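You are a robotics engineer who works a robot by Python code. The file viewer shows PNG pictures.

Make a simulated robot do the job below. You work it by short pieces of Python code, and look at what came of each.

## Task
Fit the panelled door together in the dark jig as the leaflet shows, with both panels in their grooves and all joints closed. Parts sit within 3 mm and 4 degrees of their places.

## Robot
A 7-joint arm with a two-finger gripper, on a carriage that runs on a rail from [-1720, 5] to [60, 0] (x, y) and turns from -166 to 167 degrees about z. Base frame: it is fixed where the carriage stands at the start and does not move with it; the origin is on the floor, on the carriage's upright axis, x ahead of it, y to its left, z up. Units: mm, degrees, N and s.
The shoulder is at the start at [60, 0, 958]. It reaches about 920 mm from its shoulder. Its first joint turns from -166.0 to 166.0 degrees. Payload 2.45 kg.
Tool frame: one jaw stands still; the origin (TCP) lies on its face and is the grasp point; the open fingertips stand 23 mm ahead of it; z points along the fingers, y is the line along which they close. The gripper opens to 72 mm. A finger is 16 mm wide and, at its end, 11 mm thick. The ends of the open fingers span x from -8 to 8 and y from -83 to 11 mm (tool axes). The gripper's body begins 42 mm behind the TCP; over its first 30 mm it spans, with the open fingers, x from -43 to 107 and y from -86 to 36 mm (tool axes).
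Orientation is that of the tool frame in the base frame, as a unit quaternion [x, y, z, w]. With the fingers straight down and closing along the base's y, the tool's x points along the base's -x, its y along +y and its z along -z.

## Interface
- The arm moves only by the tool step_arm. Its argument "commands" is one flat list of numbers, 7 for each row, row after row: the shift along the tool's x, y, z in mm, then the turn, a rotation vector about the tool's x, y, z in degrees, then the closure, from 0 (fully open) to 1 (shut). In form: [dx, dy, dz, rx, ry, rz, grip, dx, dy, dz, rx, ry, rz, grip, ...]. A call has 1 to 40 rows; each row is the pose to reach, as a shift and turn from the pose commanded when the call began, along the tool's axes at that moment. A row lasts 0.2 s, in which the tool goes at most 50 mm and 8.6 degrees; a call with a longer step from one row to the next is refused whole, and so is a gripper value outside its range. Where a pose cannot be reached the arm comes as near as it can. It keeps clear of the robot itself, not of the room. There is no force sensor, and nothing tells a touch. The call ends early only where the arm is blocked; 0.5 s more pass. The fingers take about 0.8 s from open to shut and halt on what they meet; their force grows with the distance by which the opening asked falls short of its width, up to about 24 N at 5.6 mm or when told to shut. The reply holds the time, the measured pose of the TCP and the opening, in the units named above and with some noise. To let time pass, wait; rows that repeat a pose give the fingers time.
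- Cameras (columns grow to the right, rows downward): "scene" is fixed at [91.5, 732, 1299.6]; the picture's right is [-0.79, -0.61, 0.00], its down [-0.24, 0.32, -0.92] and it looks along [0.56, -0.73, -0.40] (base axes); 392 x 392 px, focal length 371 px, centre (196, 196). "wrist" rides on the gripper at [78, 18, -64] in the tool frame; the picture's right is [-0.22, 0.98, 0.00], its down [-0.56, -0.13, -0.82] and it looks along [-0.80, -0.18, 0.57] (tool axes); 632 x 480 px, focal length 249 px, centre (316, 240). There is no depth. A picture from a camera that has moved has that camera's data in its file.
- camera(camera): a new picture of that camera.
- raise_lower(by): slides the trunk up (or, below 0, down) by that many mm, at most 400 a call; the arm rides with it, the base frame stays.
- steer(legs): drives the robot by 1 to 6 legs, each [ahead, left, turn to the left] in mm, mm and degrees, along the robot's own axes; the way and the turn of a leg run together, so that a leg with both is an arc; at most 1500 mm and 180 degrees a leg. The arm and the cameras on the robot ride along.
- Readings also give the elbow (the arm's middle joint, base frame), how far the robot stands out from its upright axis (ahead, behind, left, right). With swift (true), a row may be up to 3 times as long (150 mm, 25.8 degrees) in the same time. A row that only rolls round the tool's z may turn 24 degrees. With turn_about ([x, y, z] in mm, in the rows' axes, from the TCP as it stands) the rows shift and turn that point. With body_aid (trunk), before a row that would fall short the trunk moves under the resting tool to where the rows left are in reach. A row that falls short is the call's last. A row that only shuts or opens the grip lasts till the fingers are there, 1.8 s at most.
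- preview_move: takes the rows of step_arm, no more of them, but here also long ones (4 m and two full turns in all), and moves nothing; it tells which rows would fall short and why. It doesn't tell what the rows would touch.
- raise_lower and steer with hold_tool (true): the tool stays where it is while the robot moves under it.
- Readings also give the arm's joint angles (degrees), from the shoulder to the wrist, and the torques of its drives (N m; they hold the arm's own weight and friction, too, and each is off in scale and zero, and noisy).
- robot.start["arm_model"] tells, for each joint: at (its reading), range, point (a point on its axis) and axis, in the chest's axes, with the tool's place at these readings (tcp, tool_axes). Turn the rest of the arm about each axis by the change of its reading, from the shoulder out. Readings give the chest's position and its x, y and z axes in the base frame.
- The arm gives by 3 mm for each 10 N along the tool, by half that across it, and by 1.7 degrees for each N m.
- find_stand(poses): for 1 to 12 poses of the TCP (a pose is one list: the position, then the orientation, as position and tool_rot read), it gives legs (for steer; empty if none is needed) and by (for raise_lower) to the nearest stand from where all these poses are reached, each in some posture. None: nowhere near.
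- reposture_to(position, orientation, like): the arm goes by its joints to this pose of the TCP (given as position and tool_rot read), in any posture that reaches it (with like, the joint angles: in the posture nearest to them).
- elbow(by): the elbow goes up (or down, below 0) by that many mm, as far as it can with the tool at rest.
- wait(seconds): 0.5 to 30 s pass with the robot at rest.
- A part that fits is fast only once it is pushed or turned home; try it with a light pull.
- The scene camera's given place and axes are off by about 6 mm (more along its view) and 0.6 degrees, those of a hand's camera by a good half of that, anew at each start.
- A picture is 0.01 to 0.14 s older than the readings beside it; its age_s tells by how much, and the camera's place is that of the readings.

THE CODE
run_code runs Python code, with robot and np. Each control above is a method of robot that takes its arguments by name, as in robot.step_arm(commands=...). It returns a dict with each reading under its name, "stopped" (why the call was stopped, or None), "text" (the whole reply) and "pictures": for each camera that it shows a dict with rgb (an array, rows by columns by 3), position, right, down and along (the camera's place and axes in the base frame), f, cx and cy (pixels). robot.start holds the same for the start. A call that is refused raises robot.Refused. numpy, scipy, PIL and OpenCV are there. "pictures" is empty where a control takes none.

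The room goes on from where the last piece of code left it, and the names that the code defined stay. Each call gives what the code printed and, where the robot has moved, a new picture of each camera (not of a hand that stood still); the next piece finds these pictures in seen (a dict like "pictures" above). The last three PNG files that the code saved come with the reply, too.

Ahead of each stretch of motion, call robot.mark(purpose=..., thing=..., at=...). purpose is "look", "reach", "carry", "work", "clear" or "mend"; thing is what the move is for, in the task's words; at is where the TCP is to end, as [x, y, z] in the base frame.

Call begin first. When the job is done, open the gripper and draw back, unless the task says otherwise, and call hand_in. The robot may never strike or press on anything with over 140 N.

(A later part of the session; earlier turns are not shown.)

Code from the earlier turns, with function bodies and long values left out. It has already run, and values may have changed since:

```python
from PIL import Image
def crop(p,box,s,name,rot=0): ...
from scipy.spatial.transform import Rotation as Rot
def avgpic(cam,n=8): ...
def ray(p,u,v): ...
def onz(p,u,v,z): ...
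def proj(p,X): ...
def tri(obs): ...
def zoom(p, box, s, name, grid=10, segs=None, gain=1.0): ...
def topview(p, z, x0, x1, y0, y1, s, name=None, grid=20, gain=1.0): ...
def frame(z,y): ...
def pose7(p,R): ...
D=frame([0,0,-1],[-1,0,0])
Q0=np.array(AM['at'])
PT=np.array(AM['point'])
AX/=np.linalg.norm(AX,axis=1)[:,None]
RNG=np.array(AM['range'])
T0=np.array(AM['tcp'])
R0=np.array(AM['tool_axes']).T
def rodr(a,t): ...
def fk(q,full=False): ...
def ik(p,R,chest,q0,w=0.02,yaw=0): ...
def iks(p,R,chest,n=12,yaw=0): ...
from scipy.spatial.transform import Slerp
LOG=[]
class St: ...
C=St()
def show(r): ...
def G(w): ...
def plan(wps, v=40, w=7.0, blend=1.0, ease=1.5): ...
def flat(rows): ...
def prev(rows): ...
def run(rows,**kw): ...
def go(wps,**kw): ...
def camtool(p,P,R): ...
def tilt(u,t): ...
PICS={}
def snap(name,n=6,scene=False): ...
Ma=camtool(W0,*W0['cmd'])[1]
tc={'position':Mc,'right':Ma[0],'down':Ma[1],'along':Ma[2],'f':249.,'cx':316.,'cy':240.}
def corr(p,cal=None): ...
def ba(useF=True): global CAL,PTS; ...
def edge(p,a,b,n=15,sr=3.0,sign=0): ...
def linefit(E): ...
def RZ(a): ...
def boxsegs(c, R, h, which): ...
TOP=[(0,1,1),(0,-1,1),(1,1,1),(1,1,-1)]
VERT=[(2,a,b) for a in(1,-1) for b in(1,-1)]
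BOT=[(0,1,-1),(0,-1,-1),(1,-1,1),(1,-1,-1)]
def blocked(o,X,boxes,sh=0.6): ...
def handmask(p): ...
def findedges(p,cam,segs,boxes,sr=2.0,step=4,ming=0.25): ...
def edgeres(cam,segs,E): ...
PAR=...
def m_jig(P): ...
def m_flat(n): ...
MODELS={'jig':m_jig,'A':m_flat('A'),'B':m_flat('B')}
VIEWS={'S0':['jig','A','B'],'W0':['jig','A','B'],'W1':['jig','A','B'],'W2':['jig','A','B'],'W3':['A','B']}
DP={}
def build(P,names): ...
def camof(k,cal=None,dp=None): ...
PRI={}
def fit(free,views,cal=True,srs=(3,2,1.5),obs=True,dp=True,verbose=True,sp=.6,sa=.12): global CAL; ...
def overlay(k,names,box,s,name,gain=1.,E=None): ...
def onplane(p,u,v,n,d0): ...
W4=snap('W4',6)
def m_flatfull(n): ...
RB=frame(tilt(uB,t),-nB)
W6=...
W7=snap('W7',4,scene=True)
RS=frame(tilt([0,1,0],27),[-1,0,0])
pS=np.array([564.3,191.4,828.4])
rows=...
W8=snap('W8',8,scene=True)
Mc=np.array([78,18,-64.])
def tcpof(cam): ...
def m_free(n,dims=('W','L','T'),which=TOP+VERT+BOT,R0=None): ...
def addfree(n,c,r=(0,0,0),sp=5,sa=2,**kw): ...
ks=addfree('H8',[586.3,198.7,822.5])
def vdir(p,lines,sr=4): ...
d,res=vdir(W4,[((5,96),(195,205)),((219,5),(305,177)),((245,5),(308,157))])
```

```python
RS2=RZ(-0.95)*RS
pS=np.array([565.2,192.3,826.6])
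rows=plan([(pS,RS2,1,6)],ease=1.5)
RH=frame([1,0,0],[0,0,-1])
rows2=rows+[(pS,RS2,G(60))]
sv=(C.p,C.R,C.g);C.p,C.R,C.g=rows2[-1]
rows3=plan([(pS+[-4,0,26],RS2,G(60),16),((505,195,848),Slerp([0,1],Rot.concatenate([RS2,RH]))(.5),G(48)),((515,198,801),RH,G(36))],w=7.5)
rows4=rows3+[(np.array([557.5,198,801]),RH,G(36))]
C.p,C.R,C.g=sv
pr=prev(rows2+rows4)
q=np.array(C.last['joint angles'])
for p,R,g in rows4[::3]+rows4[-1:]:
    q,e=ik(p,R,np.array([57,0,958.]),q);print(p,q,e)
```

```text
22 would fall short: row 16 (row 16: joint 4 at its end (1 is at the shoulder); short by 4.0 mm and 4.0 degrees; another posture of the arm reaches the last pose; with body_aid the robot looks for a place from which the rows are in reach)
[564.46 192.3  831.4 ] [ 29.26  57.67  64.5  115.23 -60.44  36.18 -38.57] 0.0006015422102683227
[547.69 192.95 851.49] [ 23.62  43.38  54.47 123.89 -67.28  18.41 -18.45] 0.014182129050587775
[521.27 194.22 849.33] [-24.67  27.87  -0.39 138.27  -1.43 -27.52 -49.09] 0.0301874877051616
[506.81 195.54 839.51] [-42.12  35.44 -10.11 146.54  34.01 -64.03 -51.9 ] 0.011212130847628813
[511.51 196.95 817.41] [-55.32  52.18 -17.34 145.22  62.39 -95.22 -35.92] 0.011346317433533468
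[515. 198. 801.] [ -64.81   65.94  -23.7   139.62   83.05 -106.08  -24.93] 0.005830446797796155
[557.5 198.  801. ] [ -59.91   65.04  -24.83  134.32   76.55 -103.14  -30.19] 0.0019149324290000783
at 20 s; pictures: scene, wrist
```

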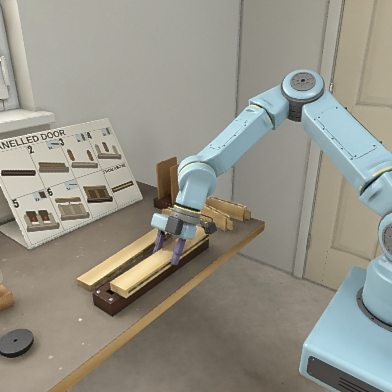

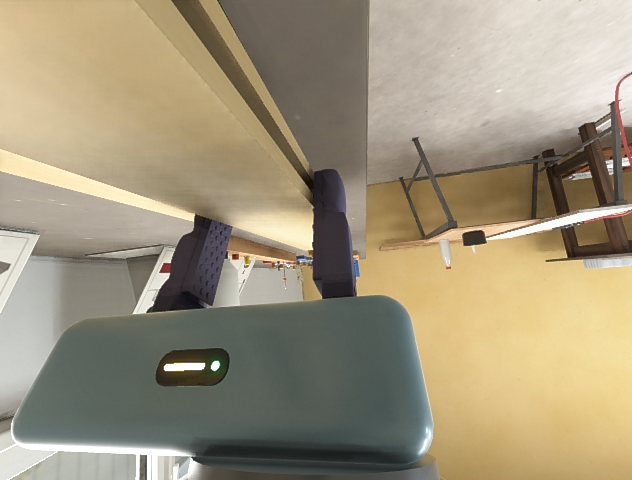

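```python
def chain(*segs):
    sv=(C.p,C.R,C.g);out=[]
    for wps,kw in segs:
        rr=plan(wps,**kw);out+=rr;C.p,C.R,C.g=rr[-1]
    C.p,C.R,C.g=sv;return out
def sl(Ra,Rb,t): return Slerp([0,1],Rot.concatenate([Ra,Rb]))(t)
def trace(rows,chest,q=None,every=3,w=0.02):
    q=np.array(C.last['joint angles']) if q is None else q
    for i,(p,R,g) in enumerate(rows):
        q,e=ik(p,R,np.array(chest,float),q,w)
        if i%every==0 or i==len(rows)-1: print(i,p,q.round(0),round(e,1),'elbow',(fk(q,True)[2][3]+chest).round(0))
    return q
for dx in (60,100,140):
    d=np.array([dx,0,0])
    rr=chain(([(pS+[-4,0,26],RS2,G(60),16),(np.array((520,195,848))+d,sl(RS2,RH,.5),G(48)),(np.array((525,198,801))+d,RH,G(36)),(np.array((557,198,801))+d,RH,G(36))],dict(w=8)),
      ([(np.array((550,198,830))+d,RH,1),(np.array((602,198,870))+d,D,1),(np.array((602,198,835))+d,D,1)],dict(w=8)))
    prev(rr)
    if dx==100: trace(rr,[57,0,958])
```

```text
30 would fall short: row 9, 10, 11, 12, 13, 14, 15, 16, 17, 18, 19, 20 (row 9: joint 5 at its end (1 is at the shoulder); short by 6.0 mm and 6.0 degrees; another posture of the arm reaches the last pose; with body_aid the robot looks for a place from which the rows are in reach)
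30 would fall short: row 9, 10, 11, 12, 13, 14, 15, 16, 17, 18, 19, 20 (row 9: joint 5 at its end (1 is at the shoulder); short by 6.0 mm and 4.0 degrees; another posture of the arm reaches the last pose; with body_aid the robot looks for a place from which the rows are in reach)
0 [563.23 191.71 843.35] [ 30.  57.  66. 115. -60.  38. -40.] 0.0 elbow [ 436. -145. 1166.]
3 [584.42 193.37 850.78] [ 19.  42.  48. 121. -83.  15.  -3.] 0.0 elbow [ 402.  -66. 1242.]
6 [614.35 194.75 848.36] [  20.   51.   57.  126. -147.   50.   32.] 0.0 elbow [ 435.  -83. 1199.]
9 [622.08 196.25 828.45] [ -14.   44.   19.  127. -164.   68.   57.] 33.6 elbow [ 410.   89. 1227.]
12 [625.78 197.76 804.69] [ -75.   81.  -55.  126. -164.   67.  123.] 3.3 elbow [ 252.  382. 1002.]
15 [654.37 198.   812.09] [ -73.   82.  -57.  121. -162.   66.  122.] 0.0 elbow [269. 377. 993.]
18 [660.8  198.   838.31] [ -40.   48.  -13.  121. -164.   65.   73.] 13.7 elbow [ 372.  200. 1205.]
21 [674.08 198.   848.53] [ -31.   40.   -8.  114. -147.   28.   66.] 0.0 elbow [ 370.  145. 1243.]
24 [687.37 198.   858.75] [ -44.   45.  -34.   99. -135.  -24.   86.] 0.0 elbow [ 353.  199. 1224.]
27 [700.38 198.   866.42] [ -37.   51.  -32.   79. -133.  -65.  107.] 0.0 elbow [ 398.  184. 1189.]
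29 [702. 198. 835.] [ -35.   54.  -31.   77. -132.  -66.  107.] 0.0 elbow [ 413.  185. 1168.]
30 would fall short: row 10, 11, 12, 13, 14, 15, 16, 17, 18, 19 (row 10: joint 5 at its end (1 is at the shoulder); short by 11.0 mm and 10.0 degrees; another posture of the arm reaches the last pose; with body_aid the robot looks for a place from which the rows are in reach)
at 20 s; pictures: scene, wrist
```

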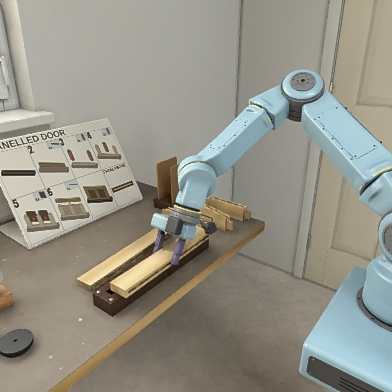

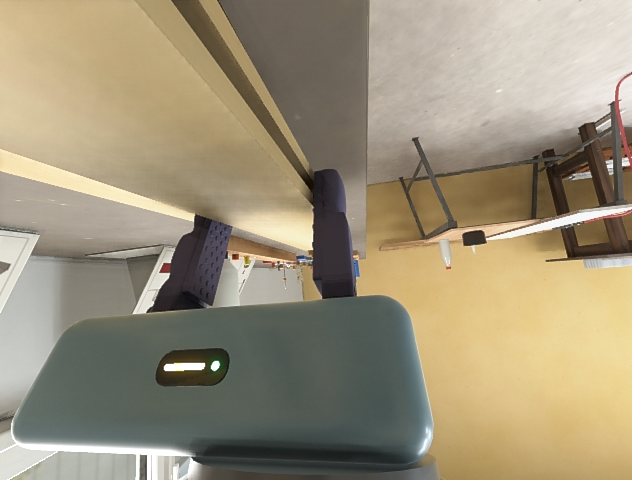

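```python
robot.mark(purpose='carry',thing='first stile',at=pS.tolist())
r=run(plan([(pS,RS2,1,6)],ease=1.5))
W9=snap('W9',3)
print(vdir(W9,[((5,151),(190,211)),((175,3),(305,182)),((221,3),(305,158))]))
# does a least-motion IK explain the postures seen so far?
q=Q0.copy();p0=np.array([410.3,-287.6,1087.5]);Ra=Rot.from_quat([0,1,0,0])
for p1,R1,g,rr in LOG:
    for t in np.linspace(0,1,12)[1:]:
        q,e=ik(p0+(p1-p0)*t,sl(Ra,R1,t),np.array([57,0,958.]),q)
    print(q.round(0),rr['joint angles']);p0,Ra=p1,R1;q=np.array(rr['joint angles'])
```

```text
t 21.1 pos [562.9, 191.8, 829.2] err [-2.3 -0.5  2.6] rerr [ 0.09 -0.05  0.1 ] w 44.6 stopped None
 q [29.1, 57.9, 63.9, 115.5, -60.7, 35.4, -38.3] tau [-0.38, -29.04, 4.94, -4.03, -0.24, -0.1, -0.02] chest [56.4, -0.7, 959.9] elbow [442.5, -140.6, 1159.1]
(array([-0.9 ,  0.03,  0.43]), array([ 0., -0.,  0.]))
[ 31.  44.  54.  91. -60.  78. -58.] [30.6, 43.3, 53.9, 90.7, -59.4, 77.6, -58.1]
[  2.  73.  55.  46. -60.  75. -64.] [2.1, 72.4, 53.9, 46.4, -59.0, 74.7, -63.9]
[ -2.  79.  53.  38. -60.  75. -67.] [-1.7, 78.7, 52.3, 38.3, -58.8, 74.4, -67.4]
[ 31.  53.  63. 115. -58.  43. -46.] [31.7, 53.3, 64.1, 115.5, -60.0, 43.6, -44.3]
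[ -4.  82.  58.  32. -58.  72. -69.] [-3.8, 82.1, 57.4, 33.4, -57.2, 70.9, -68.3]
[ -4.  81.  57.  33. -57.  72. -69.] [-3.4, 81.2, 57.3, 34.4, -57.0, 71.0, -67.7]
[ 29.  57.  65. 115. -58.  37. -42.] [30.1, 57.3, 65.8, 115.4, -59.9, 37.6, -40.3]
[ 29.  58.  64. 115. -61.  36. -38.] [29.1, 57.9, 63.9, 115.5, -60.7, 35.4, -38.3]
at 21 s; pictures: scene, wrist
```

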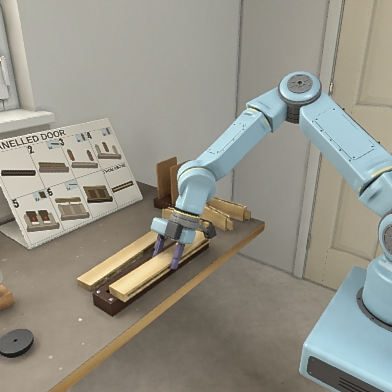

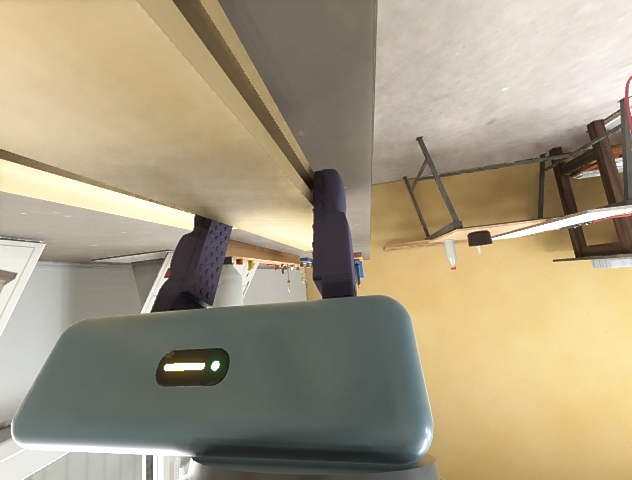

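```python
W9=snap('W9',8,scene=True)
PICS['sW9']['mask']=[[(149,215),(180,150),(260,100),(220,240),(196,245),(185,247),(180,272),(168,272),(172,241),(166,240),(160,258),(150,258),(154,234),(149,230)]]
ks=addfree('H9',[586.3,198.7,812.2])
E=fit(ks,{'sW9':['jig','H9'],'W9':['H9']},cal=False,srs=(3,2,1.5),obs=False)
def jtrace(qa,qb,chest,n=11):
    for t in np.linspace(0,1,n):
        q=qa+(qb-qa)*t;a,B,js=fk(q,True);print('  ',(a+chest).round(0),'z',B[:,2],'cam',(a+chest+B@[100,18,-60]).round(0),'elbow',(js[3]+chest).round(0))
for back in (100,130):
    ch=np.array([57-back,0,958.])
    print('back',back)
    for q0 in ([-40,45,-15,120,0,-55,-60],[-25,40,0,125,0,-55,-60],[-50,50,-25,120,20,-60,-50]):
        q,e=ik((520,198,801),RH,ch,np.array(q0,float));print(q,e)
        C0=(C.p,C.R,C.g);C.p,C.R=np.array((520,198,801.)),RH
        rr=chain(([((557,198,801),RH,1)],{}),([((550,198,830),RH,1),((602,198,870),D,1),((602,198,835),D,1)],dict(w=6)))
        C.p,C.R,C.g=C0
        trace(rr,ch,q,every=5)
```

```text
H9x=583.68(0.85) H9y=200.53(0.86) H9z=815.45(0.77) H9a=0.15(0.21) H9b=-0.54(0.88) H9c=0.02(0.23)
sW9 124 med|e| 0.10 None
W9 116 med|e| 0.04 [ 0.16 -0.    0.09  0.03 -0.   -0.02]
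back 100
[-56.29  65.85 -29.03 125.48  67.27 -94.11 -36.55] 0.014691556513085494
0 [528.29 198.   801.  ] [-56.  66. -29. 124.  66. -93. -37.] 0.0 elbow [ 250.  306. 1093.]
5 [554.73 198.   833.64] [-52.  57. -29. 123.  52. -77. -49.] 0.0 elbow [ 251.  271. 1153.]
10 [571.26 198.   846.36] [-46.  44. -26. 117.  28. -30. -71.] 0.0 elbow [ 244.  207. 1226.]
15 [587.8  198.   859.07] [-37.  42. -22.  99.  11.  22. -87.] 0.0 elbow [ 265.  167. 1235.]
20 [602.   198.   846.59] [ -29.   51.  -18.   77.   -0.   64. -101.] 0.0 elbow [ 320.  152. 1185.]
21 [602. 198. 835.] [ -29.   52.  -18.   77.    1.   63. -100.] 0.0 elbow [ 323.  154. 1180.]
[ -45.83   61.89  -16.57  125.48   69.26 -104.21  -41.86] 0.017108671105531895
0 [528.29 198.   801.  ] [ -45.   62.  -17.  124.   68. -103.  -43.] 0.0 elbow [ 290.  258. 1117.]
5 [554.73 198.   833.64] [-42.  53. -16. 123.  55. -85. -57.] 0.0 elbow [ 283.  223. 1172.]
10 [571.26 198.   846.36] [-37.  42. -15. 117.  39. -33. -85.] 0.0 elbow [ 261.  172. 1236.]
15 [587.8  198.   859.07] [-41.  44. -29.  99.  24.  24. -99.] 0.0 elbow [ 258.  187. 1228.]
20 [602.   198.   846.59] [ -34.   53.  -28.   77.    8.   67. -107.] 0.0 elbow [ 312.  177. 1177.]
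21 [602. 198. 835.] [ -34.   54.  -28.   77.    9.   65. -107.] 0.0 elbow [ 315.  178. 1171.]
[-61.33  68.78 -35.2  125.48  65.86 -88.65 -33.5 ] 0.010131031660595454
0 [528.29 198.   801.  ] [-61.  69. -35. 124.  65. -88. -34.] 0.0 elbow [ 228.  328. 1076.]
5 [554.73 198.   833.64] [-57.  59. -36. 123.  50. -74. -45.] 0.0 elbow [ 234.  295. 1137.]
10 [571.26 198.   846.36] [-49.  45. -31. 117.  22. -28. -63.] 0.0 elbow [ 236.  223. 1220.]
15 [587.8  198.   859.07] [-34.  42. -19.  99.   4.  21. -81.] 0.0 elbow [ 269.  158. 1237.]
20 [602.   198.   846.59] [-26.  50. -13.  77.  -5.  63. -97.] 0.0 elbow [ 323.  140. 1188.]
21 [602. 198. 835.] [-26.  51. -13.  77.  -4.  62. -97.] 0.0 elbow [ 327.  141. 1182.]
back 130
[-51.19  64.9  -26.44 120.83  64.14 -92.96 -41.43] 0.01350004394540683
0 [528.29 198.   801.  ] [-50.  65. -27. 119.  63. -92. -42.] 0.0 elbow [ 243.  284. 1098.]
5 [554.73 198.   833.64] [-48.  57. -27. 118.  50. -75. -54.] 0.0 elbow [ 241.  253. 1152.]
10 [571.26 198.   846.36] [-42.  46. -24. 111.  28. -26. -75.] 0.0 elbow [ 231.  198. 1217.]
15 [587.8  198.   859.07] [-35.  45. -23.  92.  12.  26. -91.] 0.0 elbow [ 252.  169. 1218.]
20 [602.   198.   846.59] [ -28.   55.  -20.   68.   -1.   70. -103.] 0.0 elbow [ 307.  153. 1160.]
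21 [602. 198. 835.] [ -28.   56.  -20.   68.    0.   69. -103.] 0.0 elbow [ 310.  154. 1154.]
[ -40.32   61.4   -13.13  120.83   65.25 -102.46  -47.64] 0.01545791196159284
0 [528.29 198.   801.  ] [ -40.   62.  -13.  119.   64. -101.  -49.] 0.0 elbow [ 281.  233. 1119.]
5 [554.73 198.   833.64] [-37.  54. -13. 118.  52. -82. -62.] 0.0 elbow [ 271.  203. 1169.]
10 [571.26 198.   846.36] [-34.  44. -13. 111.  40. -30. -90.] 0.0 elbow [ 247.  164. 1226.]
15 [587.8  198.   859.07] [ -40.   47.  -31.   92.   25.   29. -102.] 0.0 elbow [ 244.  191. 1210.]
20 [602.   198.   846.59] [ -32.   57.  -30.   68.    8.   73. -109.] 0.0 elbow [ 301.  175. 1151.]
21 [602. 198. 835.] [ -32.   58.  -29.   68.    9.   71. -109.] 0.0 elbow [ 303.  176. 1146.]
[-57.12  68.07 -33.91 120.83  63.   -87.05 -37.52] 0.009091302597721234
0 [528.29 198.   801.  ] [-56.  68. -34. 119.  62. -86. -38.] 0.0 elbow [ 220.  312. 1080.]
5 [554.73 198.   833.64] [-53.  60. -34. 118.  48. -71. -48.] 0.0 elbow [ 223.  281. 1136.]
10 [571.26 198.   846.36] [-46.  47. -30. 111.  21. -25. -66.] 0.0 elbow [ 224.  215. 1211.]
15 [587.8  198.   859.07] [-33.  45. -19.  92.   4.  26. -84.] 0.0 elbow [ 256.  157. 1222.]
20 [602.   198.   846.59] [-25.  55. -14.  68.  -6.  69. -99.] 0.0 elbow [ 311.  139. 1163.]
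21 [602. 198. 835.] [-25.  55. -14.  68.  -5.  68. -99.] 0.0 elbow [ 313.  140. 1158.]
at 21 s; pictures: none, as the robot has not moved
```

```python
P,R=tcpof(W9);print(P-W9['cmd'][0],np.degrees((R*W9['cmd'][1].inv()).as_rotvec()))
overlay('sW9',['jig','H9','A'],(60,200,230,325),7,'a.png')
overlay('W9',['jig','H9','A'],(0,0,420,300),3,'b.png')
Image.fromarray(np.vstack([W8['rgb'][:280,:400],W9['rgb'][:280,:400]])).resize((800,1120),Image.BICUBIC).save('c.png')
```

```text
[-0.48  1.03  3.39] [ 0.28 -0.06  0.25]
at 21 s; pictures: a.png, b.png, c.png
```

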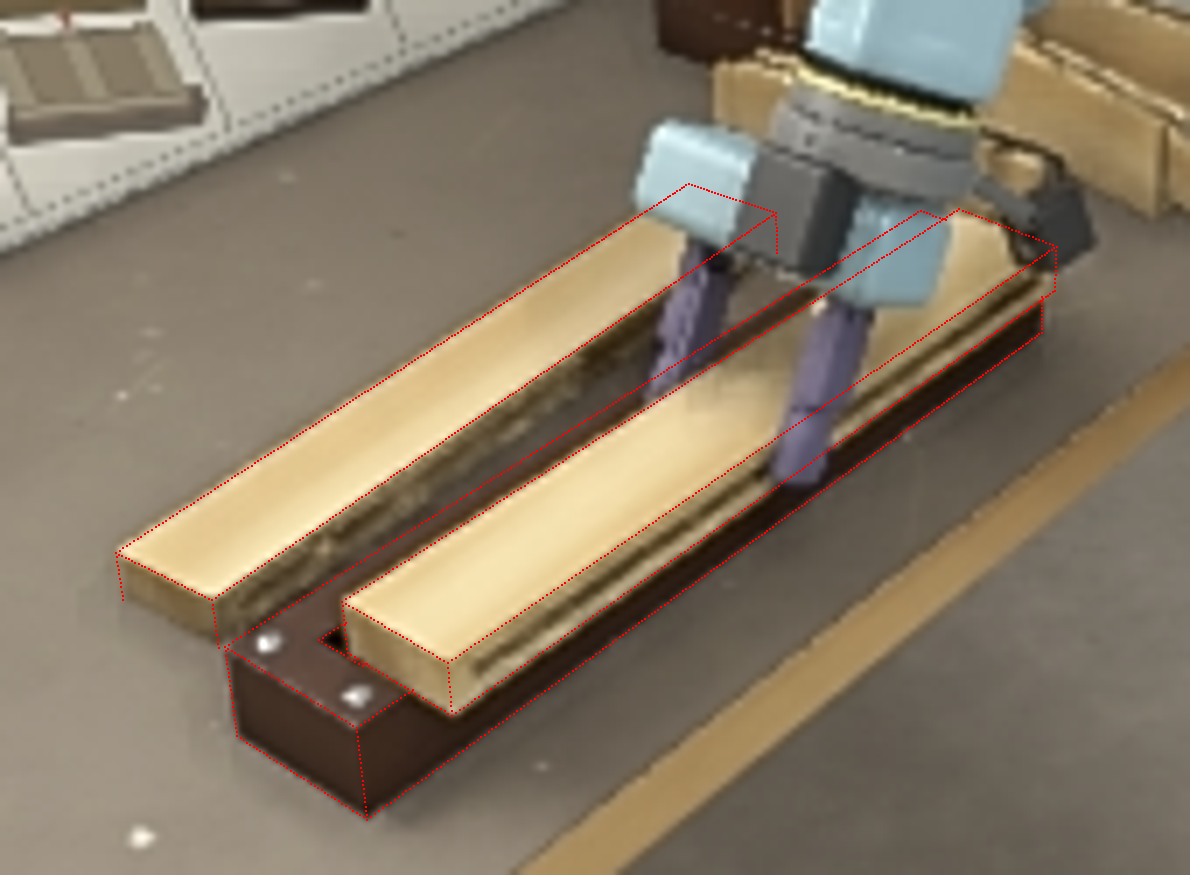

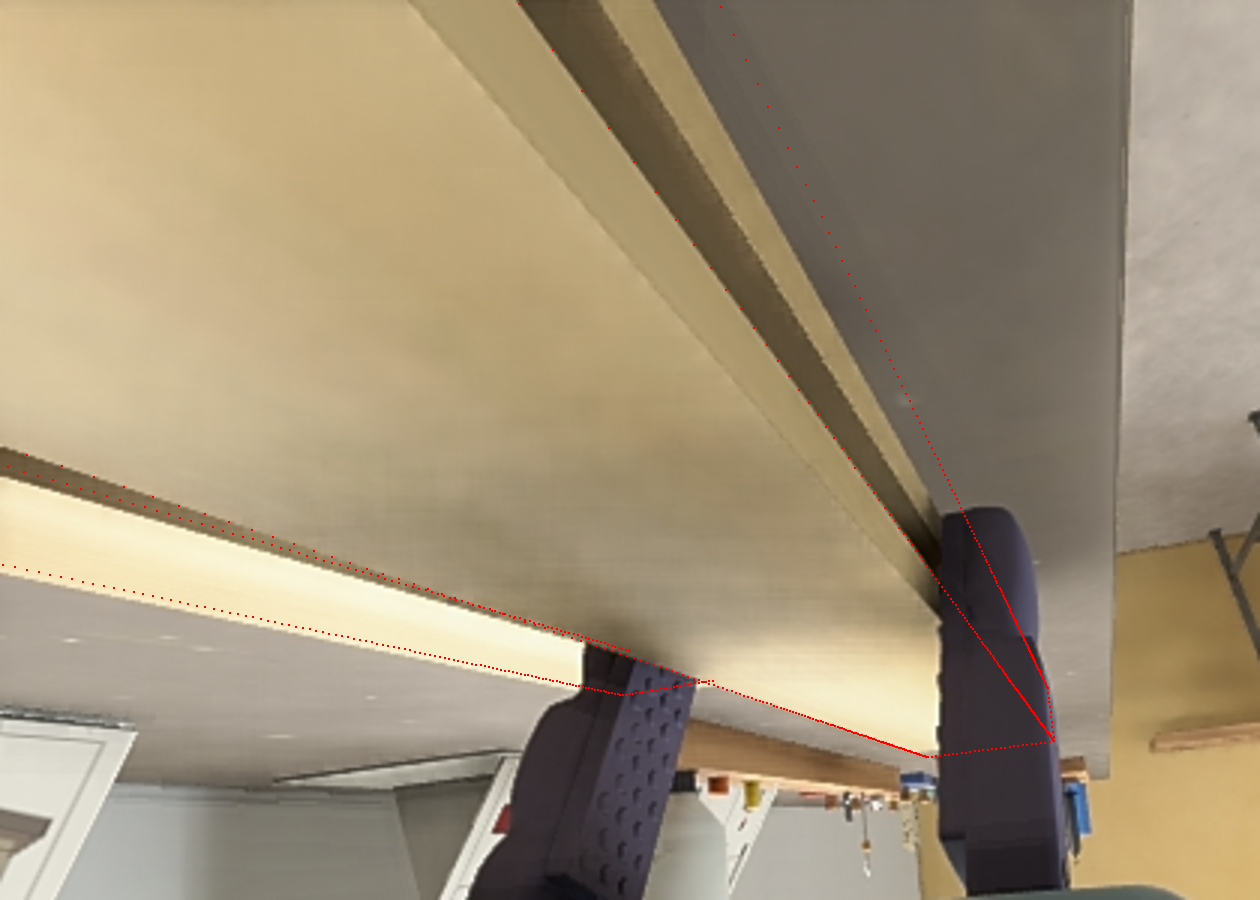

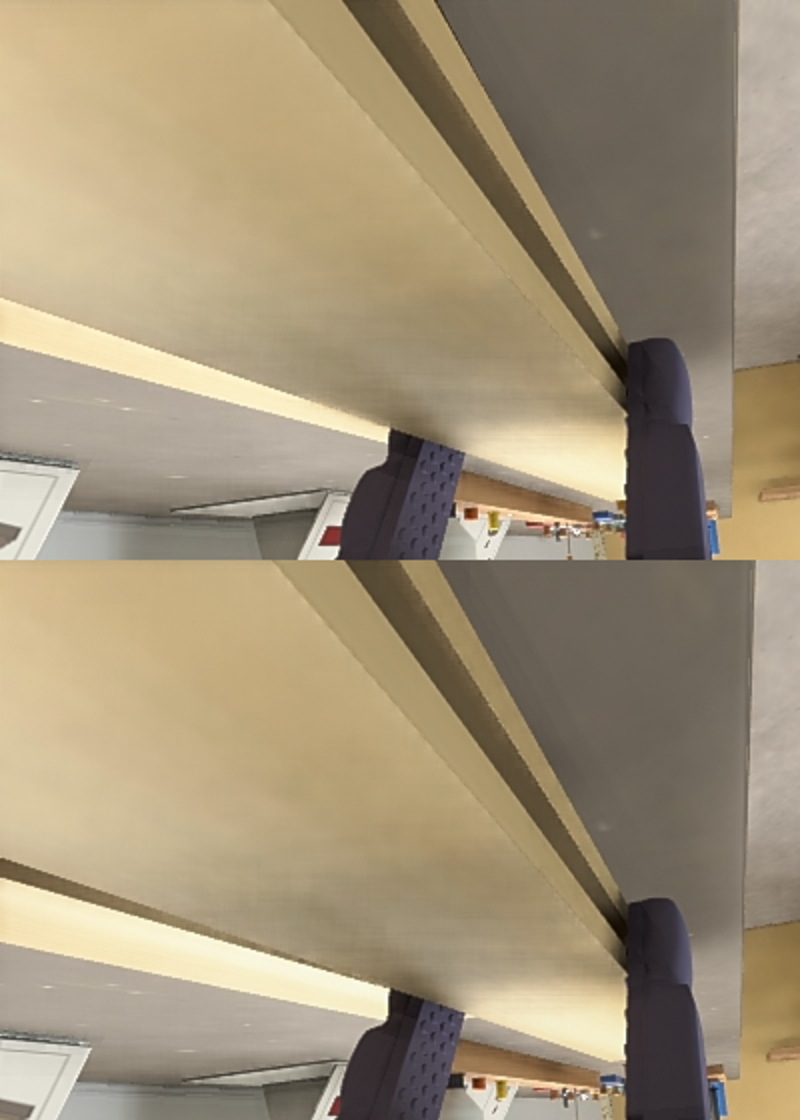

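```python
robot.mark(purpose='clear',thing='first stile',at=[450,192,862])
rows=[(C.p+[0,0,1],C.R,G(60))]
sv=(C.p,C.R,C.g);C.p,C.R,C.g=rows[-1]
rows+=plan([(C.p+[-3,0,6],None,None,6),(C.p+[-5,0,34],None,None,18)],ease=1.2)
C.p,C.R,C.g=sv
r=run([(C.p,C.R,G(60))]+rows[1:])
def resync(r,n=0):
    C.p=np.array(r['position'],float);C.R=Rot.from_quat(r['tool_rot']);C.last=r
r=robot.steer(legs=[[-110,0,0]]);print(r['text'])
resync(r)
ch=np.array(r['chest position'])
qa=np.array(r['joint angles'])
qb,e=ik((515,198,800.5),RH,ch,np.array([-35,45,-10,120,0,-55,-60.]));print(qb,e)
jtrace(qa,qb,ch)
```

```text
t 27.3 pos [557.0, 192.8, 862.5] err [-3.2  0.5  0.9] rerr [ 0.07 -0.07  0.18] w 59.7 stopped None
 q [31.2, 55.0, 68.0, 115.9, -57.7, 38.8, -40.4] tau [-0.31, -27.46, 5.96, -5.24, 0.09, -0.3, -0.12] chest [56.6, -0.6, 959.8] elbow [427.1, -143.6, 1179.4]
t: 28.7
position: [447.3, 192.6, 863.0]
tool_rot: [-0.683, 0.692, 0.164, 0.167]
width: 59.7
joint angles: [31.2, 55.1, 68.0, 115.8, -57.7, 38.8, -40.4]
joint torques: [-0.24, -27.87, 6.4, -4.87, 0.07, -0.27, -0.1]
elbow: [315.6, -144.5, 1178.4]
trunk travel left (down, up): [-442.0, 148.0]
robot x, y, heading: [-53.8, 1.0, -0.1]
stands out: [579.0, 1877.0, 227.0, 225.0]
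chest position: [-52.6, 0.5, 959.1]
chest axes: [[1.0, 0.0017, 0.0], [-0.0017, 1.0, 0.0], [0.0, 0.0, 1.0]]
[-52.27  64.48 -24.8  124.72  67.56 -97.3  -38.83] 0.01518807376654116
   [449. 193. 862.] z [ 0.01  0.46 -0.89] cam [429.  77. 870.] elbow [ 318. -146. 1180.]
   [432. 236. 822.] z [-0.04  0.54 -0.84] cam [408. 120. 821.] elbow [ 341. -104. 1169.]
   [420. 267. 782.] z [-0.03  0.58 -0.81] cam [388. 154. 776.] elbow [ 357.  -60. 1159.]
   [416. 285. 742.] z [ 0.04  0.58 -0.81] cam [372. 175. 735.] elbow [ 367.  -13. 1150.]
   [419. 287. 704.] z [ 0.16  0.54 -0.83] cam [364. 183. 699.] elbow [ 371.   34. 1141.]
   [430. 276. 674.] z [ 0.31  0.45 -0.84] cam [365. 178. 669.] elbow [ 367.   82. 1133.]
   [448. 255. 658.] z [ 0.49  0.32 -0.81] cam [376. 162. 652.] elbow [ 357.  129. 1125.]
   [470. 229. 662.] z [ 0.67  0.19 -0.72] cam [395. 139. 652.] elbow [ 340.  174. 1118.]
   [493. 207. 689.] z [ 0.84  0.07 -0.54] cam [419. 116. 675.] elbow [ 317.  217. 1112.]
   [510. 195. 737.] z [ 0.96  0.   -0.29] cam [442. 100. 719.] elbow [ 288.  257. 1107.]
   [515. 198. 801.] z [ 1.  0. -0.] cam [455.  98. 783.] elbow [ 253.  292. 1103.]
at 29 s; pictures: scene, wrist
```

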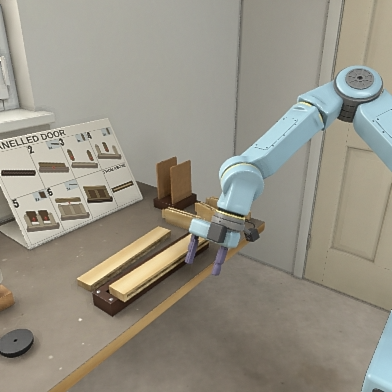

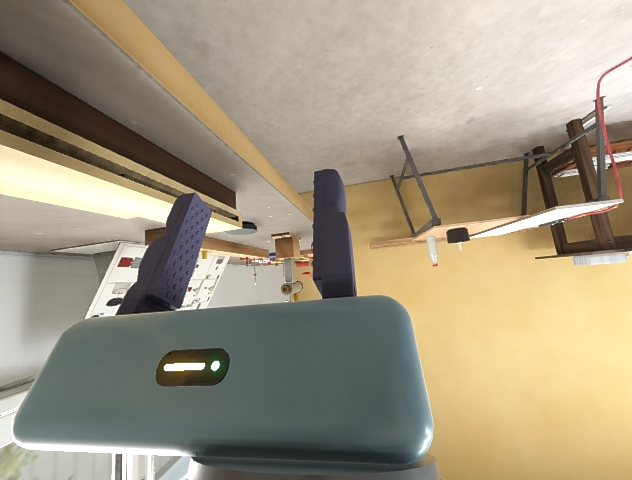

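```python
def jac(q):
    R=np.eye(3);t=np.zeros(3);ps=[];ax=[]
    for i in range(7):
        ps.append(R@PT[i]+t);ax.append(R@AX[i])
        Ri=rodr(AX[i],np.radians(q[i]-Q0[i]));t=R@(PT[i]-Ri@PT[i])+t;R=R@Ri
    p=R@T0+t;ax=np.array(ax)
    return p,R@R0,np.vstack([np.cross(ax,p-np.array(ps)).T,ax.T*300])
def fik(p,Rm,q):
    q=q.copy()
    for it in range(30):
        a,B,J=jac(q);e=np.r_[p-a,Rot.from_matrix(Rm@B.T).as_rotvec()*300]
        if np.linalg.norm(e)<.05: break
        dq=np.degrees(J.T@np.linalg.solve(J@J.T+np.eye(6)*25,e))
        q=q+dq*min(1,8/np.abs(dq).max())
    return q,np.linalg.norm(e)
def sim(rows,ch,q):
    Qs=[q];es=[]
    for p,R,g in rows:
        q,e=fik(p-ch,R.as_matrix(),q);Qs.append(q);es.append(e)
    Qs=np.array(Qs);marg=np.minimum(Qs-RNG[:,0],RNG[:,1]-Qs).min(0)
    return Qs,marg,max(es)
_,_,js=fk(qa,True);f=js[5]-js[3];print(f/np.linalg.norm(f),jac(qa)[2][3:,4]/300)
def aim(R,z):
    z=np.array(z,float);z/=np.linalg.norm(z);a=R.apply([0,0,1]);v=np.cross(a,z)
    return Rot.from_rotvec(v/(np.linalg.norm(v)+1e-12)*np.arccos(np.clip(a@z,-1,1)))*R
res=[]
for az in (20,35,50,65,80):
  for el in (-45,-30,-15,0):
    m=[np.cos(np.radians(el))*np.cos(np.radians(az)),np.cos(np.radians(el))*np.sin(np.radians(az)),np.sin(np.radians(el))]
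    Rm=aim(sl(C.R,RH,.45),m)
    r1=chain(([((465,200,840),Rm,G(48)),((515,198,800.5),RH,G(36))],dict(w=8)),([((557,198,801),RH,1)],{}))
    r2=chain(([((465,200,840),Rm,G(48)),((515,198,800.5),RH,G(36))],dict(w=8)),([((557,198,801),RH,1)],{}),([((550,198,830),RH,1),((602,198,870),D,1),((602,198,835),D,1)],dict(w=6)))
    Qs,marg,e=sim(r2,ch,qa);n=len(r1)
    print(az,el,n,'H',Qs[n].round(0),'D',Qs[-1].round(0),'marg',marg.min().round(0),'maxstep',np.abs(np.diff(Qs,axis=0)).max().round(0),'travel',np.abs(np.diff(Qs,axis=0)).sum().round(0))
```

```text
[ 0.4   0.78 -0.48] [ 0.29  0.8  -0.53]
20 -45 17 H [-64.  75. -45. 118.  59. -76. -32.] D [-19.  52.  -1.  75. -16.  63. -89.] marg 13.0 maxstep 45.0 travel 1128.0
20 -30 17 H [-51.  66. -29. 118.  62. -89. -42.] D [ -28.   53.  -19.   75.    1.   65. -101.] marg 10.0 maxstep 37.0 travel 1065.0
20 -15 18 H [-40.  62. -14. 118.  63. -99. -49.] D [ -36.   56.  -34.   75.   14.   69. -112.] marg 7.0 maxstep 33.0 travel 1090.0
20 0 19 H [ -29.   61.   -0.  118.   63. -108.  -56.] D [ -42.   61.  -47.   75.   24.   75. -121.] marg 6.0 maxstep 27.0 travel 1266.0
35 -45 17 H [-50.  66. -27. 118.  62. -91. -43.] D [ -29.   54.  -20.   75.    2.   65. -102.] marg 13.0 maxstep 36.0 travel 1053.0
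35 -30 17 H [ -35.   61.   -9.  118.   63. -103.  -52.] D [ -39.   58.  -40.   75.   19.   71. -116.] marg 10.0 maxstep 27.0 travel 1110.0
35 -15 19 H [ -22.   61.    7.  118.   62. -112.  -60.] D [  -0.   57.   35.   75.  166.  -69. -211.] marg -39.0 maxstep 33.0 travel 1263.0
35 0 20 H [ -10.   64.   22.  118.   60. -120.  -68.] D [   4.   59.   43.   75.  159.  -73. -205.] marg -33.0 maxstep 25.0 travel 1175.0
50 -45 17 H [ -39.   62.  -13.  118.   63. -100.  -50.] D [ -37.   57.  -36.   75.   15.   70. -113.] marg 13.0 maxstep 28.0 travel 1072.0
50 -30 18 H [ -22.   61.    8.  118.   62. -112.  -60.] D [  -0.   57.   35.   75.  165.  -69. -211.] marg -39.0 maxstep 33.0 travel 1241.0
50 -15 20 H [  -8.   65.   25.  118.   59. -121.  -69.] D [   4.   60.   45.   75.  157.  -74. -204.] marg -32.0 maxstep 25.0 travel 1110.0
50 0 22 H [   3.   71.   39.  118.   55. -126.  -80.] D [   8.   64.   56.   75.  150.  -81. -196.] marg -24.0 maxstep 25.0 travel 1063.0
65 -45 18 H [ -30.   61.   -3.  118.   63. -107.  -55.] D [ -41.   60.  -45.   75.   23.   74. -120.] marg 14.0 maxstep 25.0 travel 1137.0
65 -30 20 H [ -12.   63.   20.  118.   60. -119.  -67.] D [   3.   59.   42.   75.  160.  -72. -206.] marg -34.0 maxstep 20.0 travel 1113.0
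65 -15 21 H [   2.   70.   38.  118.   55. -126.  -79.] D [   8.   64.   55.   75.  150.  -80. -197.] marg -25.0 maxstep 21.0 travel 1019.0
65 0 24 H [  11.   79.   51.  118.   47. -129.  -93.] D [  12.   70.   67.   75.  143.  -89. -189.] marg -17.0 maxstep 19.0 travel 977.0
80 -45 19 H [ -28.   61.    0.  118.   63. -108.  -56.] D [ -42.   61.  -48.   75.   25.   76. -122.] marg 14.0 maxstep 26.0 travel 1185.0
80 -30 21 H [  -8.   65.   25.  118.   59. -121.  -70.] D [   4.   60.   45.   75.  157.  -74. -203.] marg -31.0 maxstep 24.0 travel 1116.0
80 -15 23 H [   8.   76.   46.  118.   51. -128.  -88.] D [  10.   67.   62.   75.  145.  -85. -192.] marg -20.0 maxstep 28.0 travel 1061.0
80 0 25 H [  26.  133.   99.  118. -243.   97.  -55.] D [   9.  103.  122.   75. -180.  156. -101.] marg -84.0 maxstep 33.0 travel 999.0
at 29 s; pictures: none, as the robot has not moved
```

```python
def dirv(az,el): return np.array([np.cos(np.radians(el))*np.cos(np.radians(az)),np.cos(np.radians(el))*np.sin(np.radians(az)),np.sin(np.radians(el))])
Rm=aim(sl(C.R,RH,.45),dirv(38,-42))
r1=chain(([((468,200,840),Rm,G(48)),((515,198,800.5),RH,G(36))],dict(w=6)))
r2=chain(([((468,200,840),Rm,G(48)),((515,198,800.5),RH,G(36))],dict(w=6)),([((557,198,801),RH,1)],{}),([((550,198,830),RH,1),((602,198,870),D,1),((602,198,835),D,1)],dict(w=8)))
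pr=prev(r2)
robot.mark(purpose='reach',thing='first stile',at=[557,198,802])
if 'every row' in pr['text']:
    r=run(r1);W10=snap('W10',10,scene=True)
    zoom(W10,(0,0,632,330),2.2,'a.png',grid=20)
```

```text
36 every row is in reach
t 33.3 pos [514.0, 198.0, 799.5] err [-1.  0. -1.] rerr [ 0.11 -0.11  0.23] w 36.7 stopped None
 q [-48.3, 63.2, -20.3, 124.6, 68.1, -101.1, -40.6] tau [-0.67, -32.65, -2.49, -1.48, 0.6, -0.41, -0.07] chest [-53.3, -0.6, 958.2] elbow [266.3, 274.3, 1111.1]
at 33 s; pictures: scene, wrist, a.png
```

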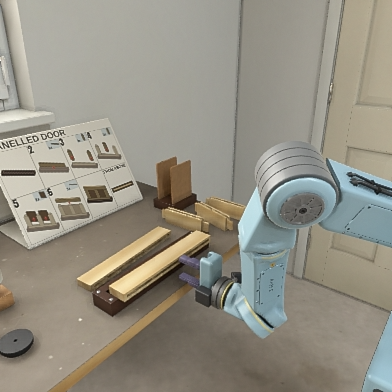

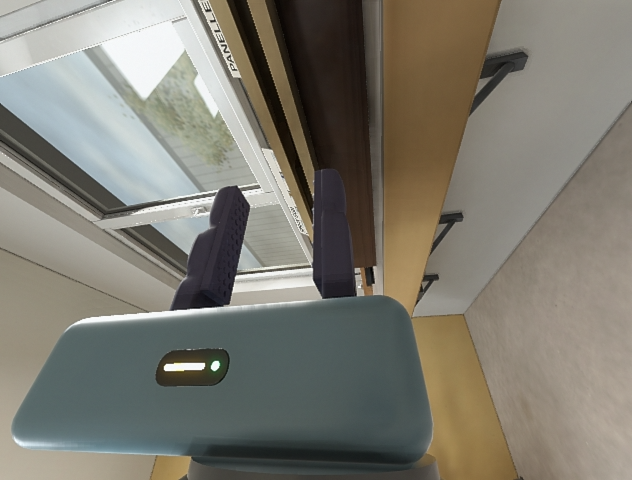

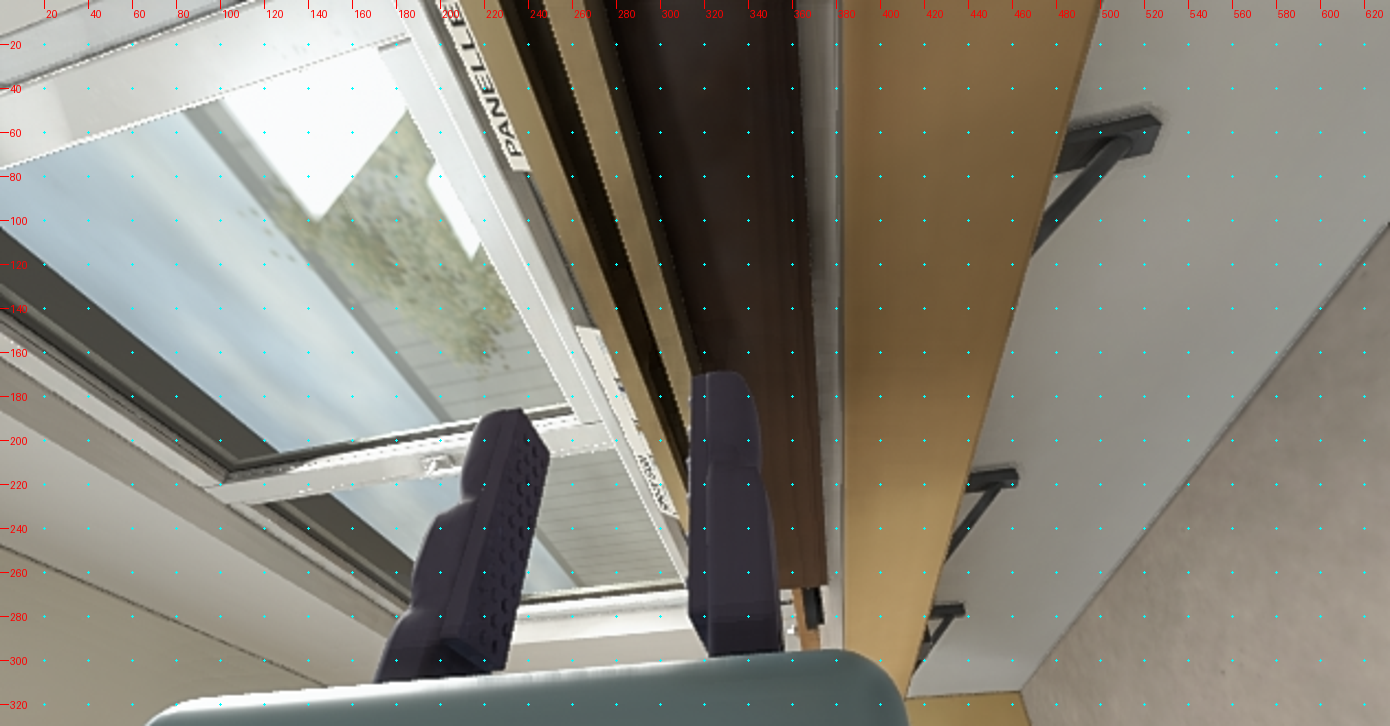

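```python
def remount():
    global Mc,Ma
    ps=[];Rs=[]
    for k,p in PICS.items():
        if p['f']<300 and 'read' in p:
            g=p.setdefault('given',{a:np.array(p[a]) for a in('position','right','down','along')})
            a,B=camtool(g,*p['read']);ps.append(a);Rs.append(Rot.from_matrix(B.T))
    ps=np.array(ps);Rm=Rot.concatenate(Rs).mean()
    print('mount',ps.mean(0),ps.std(0),np.degrees(np.array([(r*Rm.inv()).as_rotvec() for r in Rs]).std(0)),len(ps))
    return ps.mean(0),Rm.as_matrix().T
Mc,Ma=remount();Mc=np.clip(Mc,[77.5,17.5,-64.5],[78.5,18.5,-63.5]);print(Mc,Ma)
tc.update(position=Mc,right=Ma[0],down=Ma[1],along=Ma[2])
def fuse(p):
    g=p.setdefault('given',{a:np.array(p[a]) for a in('position','right','down','along')})
    P,R=tcpof(g)
    if 'read' in p: P=(P+p['read'][0])/2;R=sl(R,p['read'][1],.5)
    p['tcp']=(P,R);p['position']=P+R.apply(Mc);p['right'],p['down'],p['along']=R.apply(Ma)
for k,p in PICS.items():
    if p['f']<300: fuse(p)
_snap=snap
def snap(name,n=8,scene=False):
    p=_snap(name,n,scene);fuse(p);print(name,'tcp-cmd',p['tcp'][0]-C.p,np.degrees((p['tcp'][1]*C.R.inv()).as_rotvec()));return p
PAR.update(G=6.3,ge=7.,tx=531.,ta=0.)
def stile(c,R,P,bot=True,groove=True):
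    # local x: from groove face (-) to back (+); y: length; z: thickness
    h=np.array([P['W'],P['L'],P['T']])/2
    sg=boxsegs(c,R,h,TOP+VERT+(BOT if bot else []))
    if groove:
        sg+=boxsegs(c,R,np.array([h[0],h[1]-P['ge'],P['G']/2]),[(1,1,-1),(1,-1,-1)])
    return sg,[(c,R,h)]
def m_lie(n,base='zt',bot=False,groove=False):
    return lambda P: stile(np.array([P[n+'x'],P[n+'y'],P[base]+P['T']/2]),RZ(P[n+'a']).as_matrix(),P,bot,groove)
MODELS['tab']=lambda P:([(np.array([P['tx']+P['ta']*.007,-190,P['zt']]),np.array([P['tx']-P['ta']*.007,610,P['zt']]))],[])
PAR.update(Jx=586.5,Jy=197.5,Ja=0.);MODELS['J']=m_lie('J','jz',True,True)
MODELS['B1']=m_lie('B1','zt',True,True);PAR.update(B1x=857.9,B1y=283.6,B1a=-16.6,B3x=856.,B3y=282.5,B3a=-15.7);MODELS['B3']=m_lie('B3','zt',True,True)
PICS['sW10']['mask']=[[(178,254),(200,250),(225,248),(235,262),(245,215),(262,150),(392,130),(392,392),(260,345),(195,305),(178,280)]]
VIEWS.update({'W10':['jig','J','tab'],'sW10':['jig','J','A','tab'],'W4':['A','B1'],'W6':['A','B3'],'W8':['A','tab'],'W9':['A','tab']})
for k in('S0','W0','W1','W2','W5','sW5'): VIEWS[k]=VIEWS[k]+['tab']
FREE=['zt','jx','jy','ja','jz','jw','jl','sw','sl','L','W','T','G','tx','ta']+[n+a for n in('A','B','B1','B2','B3','J') for a in'xya']
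def prior(names,s=5):
    for n in names: PRI[n]=(PAR[n],s)
prior(FREE);DP.clear()
ct=corr(tc)
overlay('W10',VIEWS['W10'],(180,0,480,300),3.5,'a.png',gain=1.5);overlay('W6',VIEWS['W6'],(0,0,632,300),2,'b.png')
```

```text
mount [ 78.04  16.71 -64.1 ] [0.82 0.91 0.81] [0.06 0.05 0.07] 9
[ 78.04  17.5  -64.1 ] [[-0.22  0.98 -0.  ]
 [-0.56 -0.13 -0.82]
 [-0.8  -0.18  0.57]]
at 33 s; pictures: a.png, b.png
```

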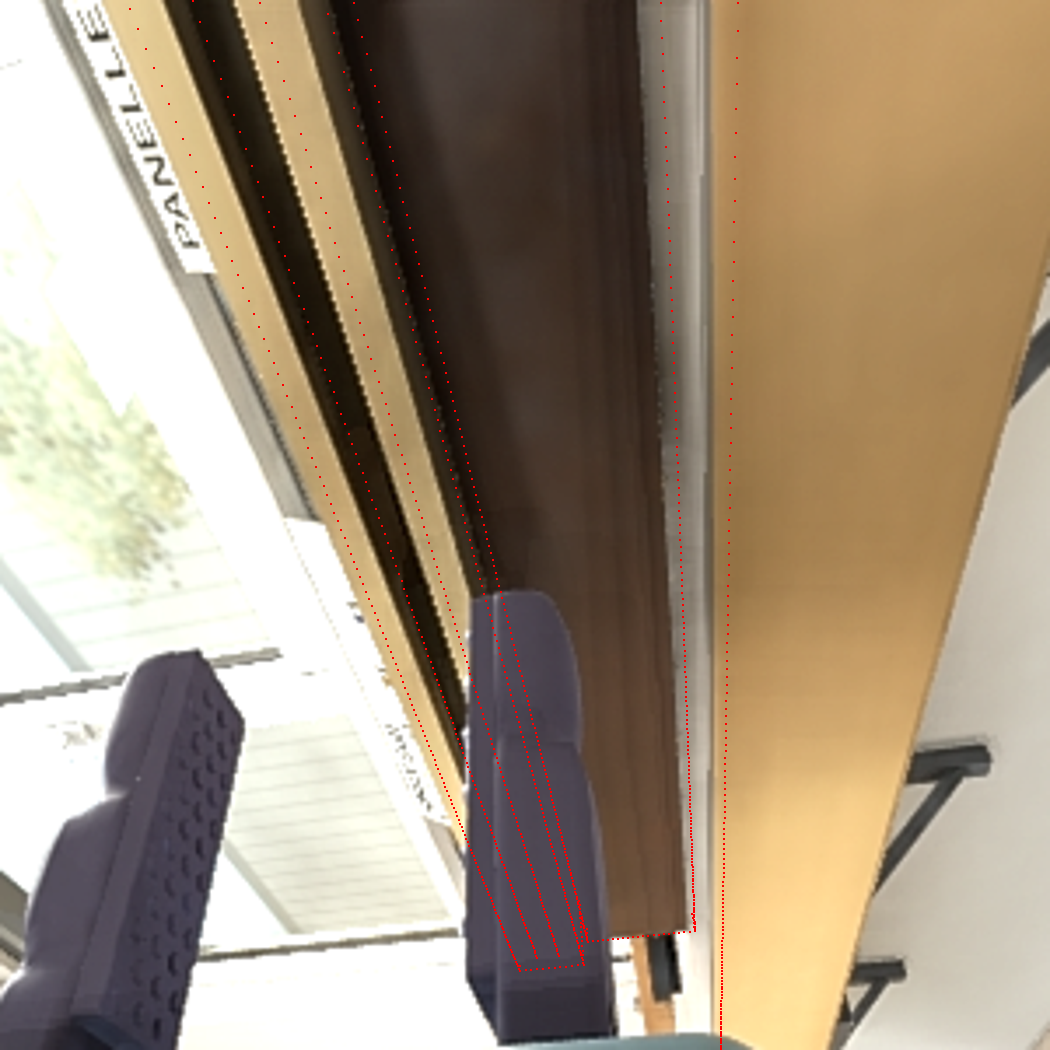

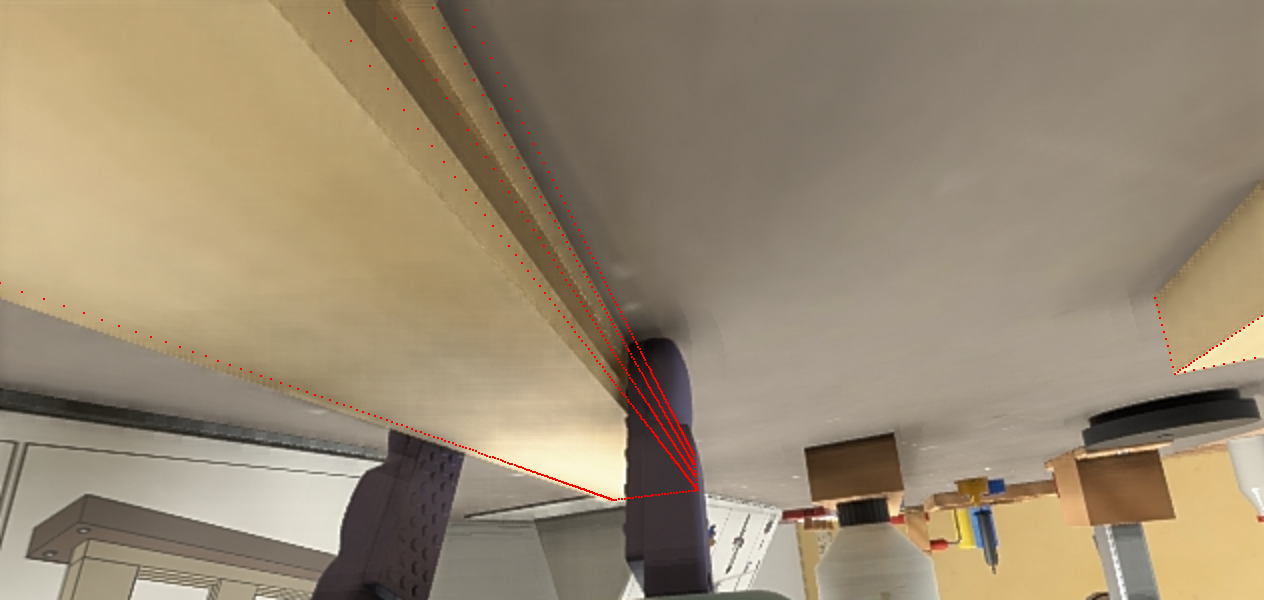

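```python
DP['W10']=np.array([0,0,-3.2,0,0,0.]);PAR['B3x']+=1.2;DP['W6']=np.array([0,0,-1.,0,0,0]);DP['W4']=np.array([0,0,-1.,0,0,0]);DP['W9']=np.array([0,0,-1.5,0,0,0])
E=fit(FREE,VIEWS,srs=(5,3,2,1.5),sp=.55,sa=.07)
overlay('W10',VIEWS['W10'],(180,0,480,300),3.5,'a.png',gain=1.5);overlay('W6',VIEWS['W6'],(0,0,632,300),2,'b.png');overlay('W4',VIEWS['W4'],(0,0,632,300),2,'c.png')
```

```text
zt=770.12(0.32) jx=610.95(0.33) jy=198.00(0.44) ja=-0.14(0.05) jz=803.85(0.33) jw=59.29(0.13) jl=338.60(0.55) sw=19.89(0.14) sl=300.21(0.57) L=299.95(0.45) W=45.04(0.09) T=18.87(0.10) G=6.67(0.08) tx=531.66(0.33) ta=-0.36(4.99) Ax=713.17(0.36) Ay=196.02(0.44) Aa=4.32(0.06) Bx=857.99(0.51) By=282.38(0.57) Ba=-16.72(0.11) B1x=857.63(1.57) B1y=283.73(4.78) B1a=-17.11(0.15) B2x=856.25(0.63) B2y=281.39(0.69) B2a=-16.58(0.20) B3x=856.77(1.45) B3y=282.30(4.82) B3a=-15.71(0.13) Jx=586.03(0.41) Jy=196.94(0.61) Ja=-0.30(0.18)
cal [ 0.32  1.34 -3.55  0.14 -0.22 -0.29  1.51 -1.54 -8.82 -0.44  0.09 -0.1 ] sd [0.26 0.28 0.42 0.05 0.04 0.04 1.83 1.66 1.4  0.09 0.11 0.06]
S0 346 med|e| 0.09 None
W0 333 med|e| 0.12 [-0.09  0.03  0.38  0.04 -0.1   0.04]
W1 293 med|e| 0.10 [-0.13 -0.2  -0.16 -0.04  0.02 -0.02]
W2 483 med|e| 0.16 [ 0.43 -0.08  0.46 -0.05 -0.03 -0.02]
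W3 217 med|e| 0.08 [-1.03  0.14  0.47 -0.01  0.01 -0.02]
W5 606 med|e| 0.15 [ 0.59  0.18  0.08 -0.01 -0.05  0.05]
sW5 298 med|e| 0.13 None
W4 212 med|e| 0.26 [-0.08  0.01 -0.57 -0.03  0.02 -0.02]
W10 381 med|e| 0.11 [ 0.44 -0.11 -0.66  0.04  0.   -0.01]
sW10 280 med|e| 0.16 None
W6 311 med|e| 0.15 [-0.52  0.12  0.18  0.02  0.03 -0.01]
W8 100 med|e| 0.06 [ 0.24  0.01  0.23  0.01 -0.02  0.01]
W9 149 med|e| 0.10 [ 0.24 -0.08 -0.49 -0.01  0.02  0.02]
at 33 s; pictures: a.png, b.png, c.png
```

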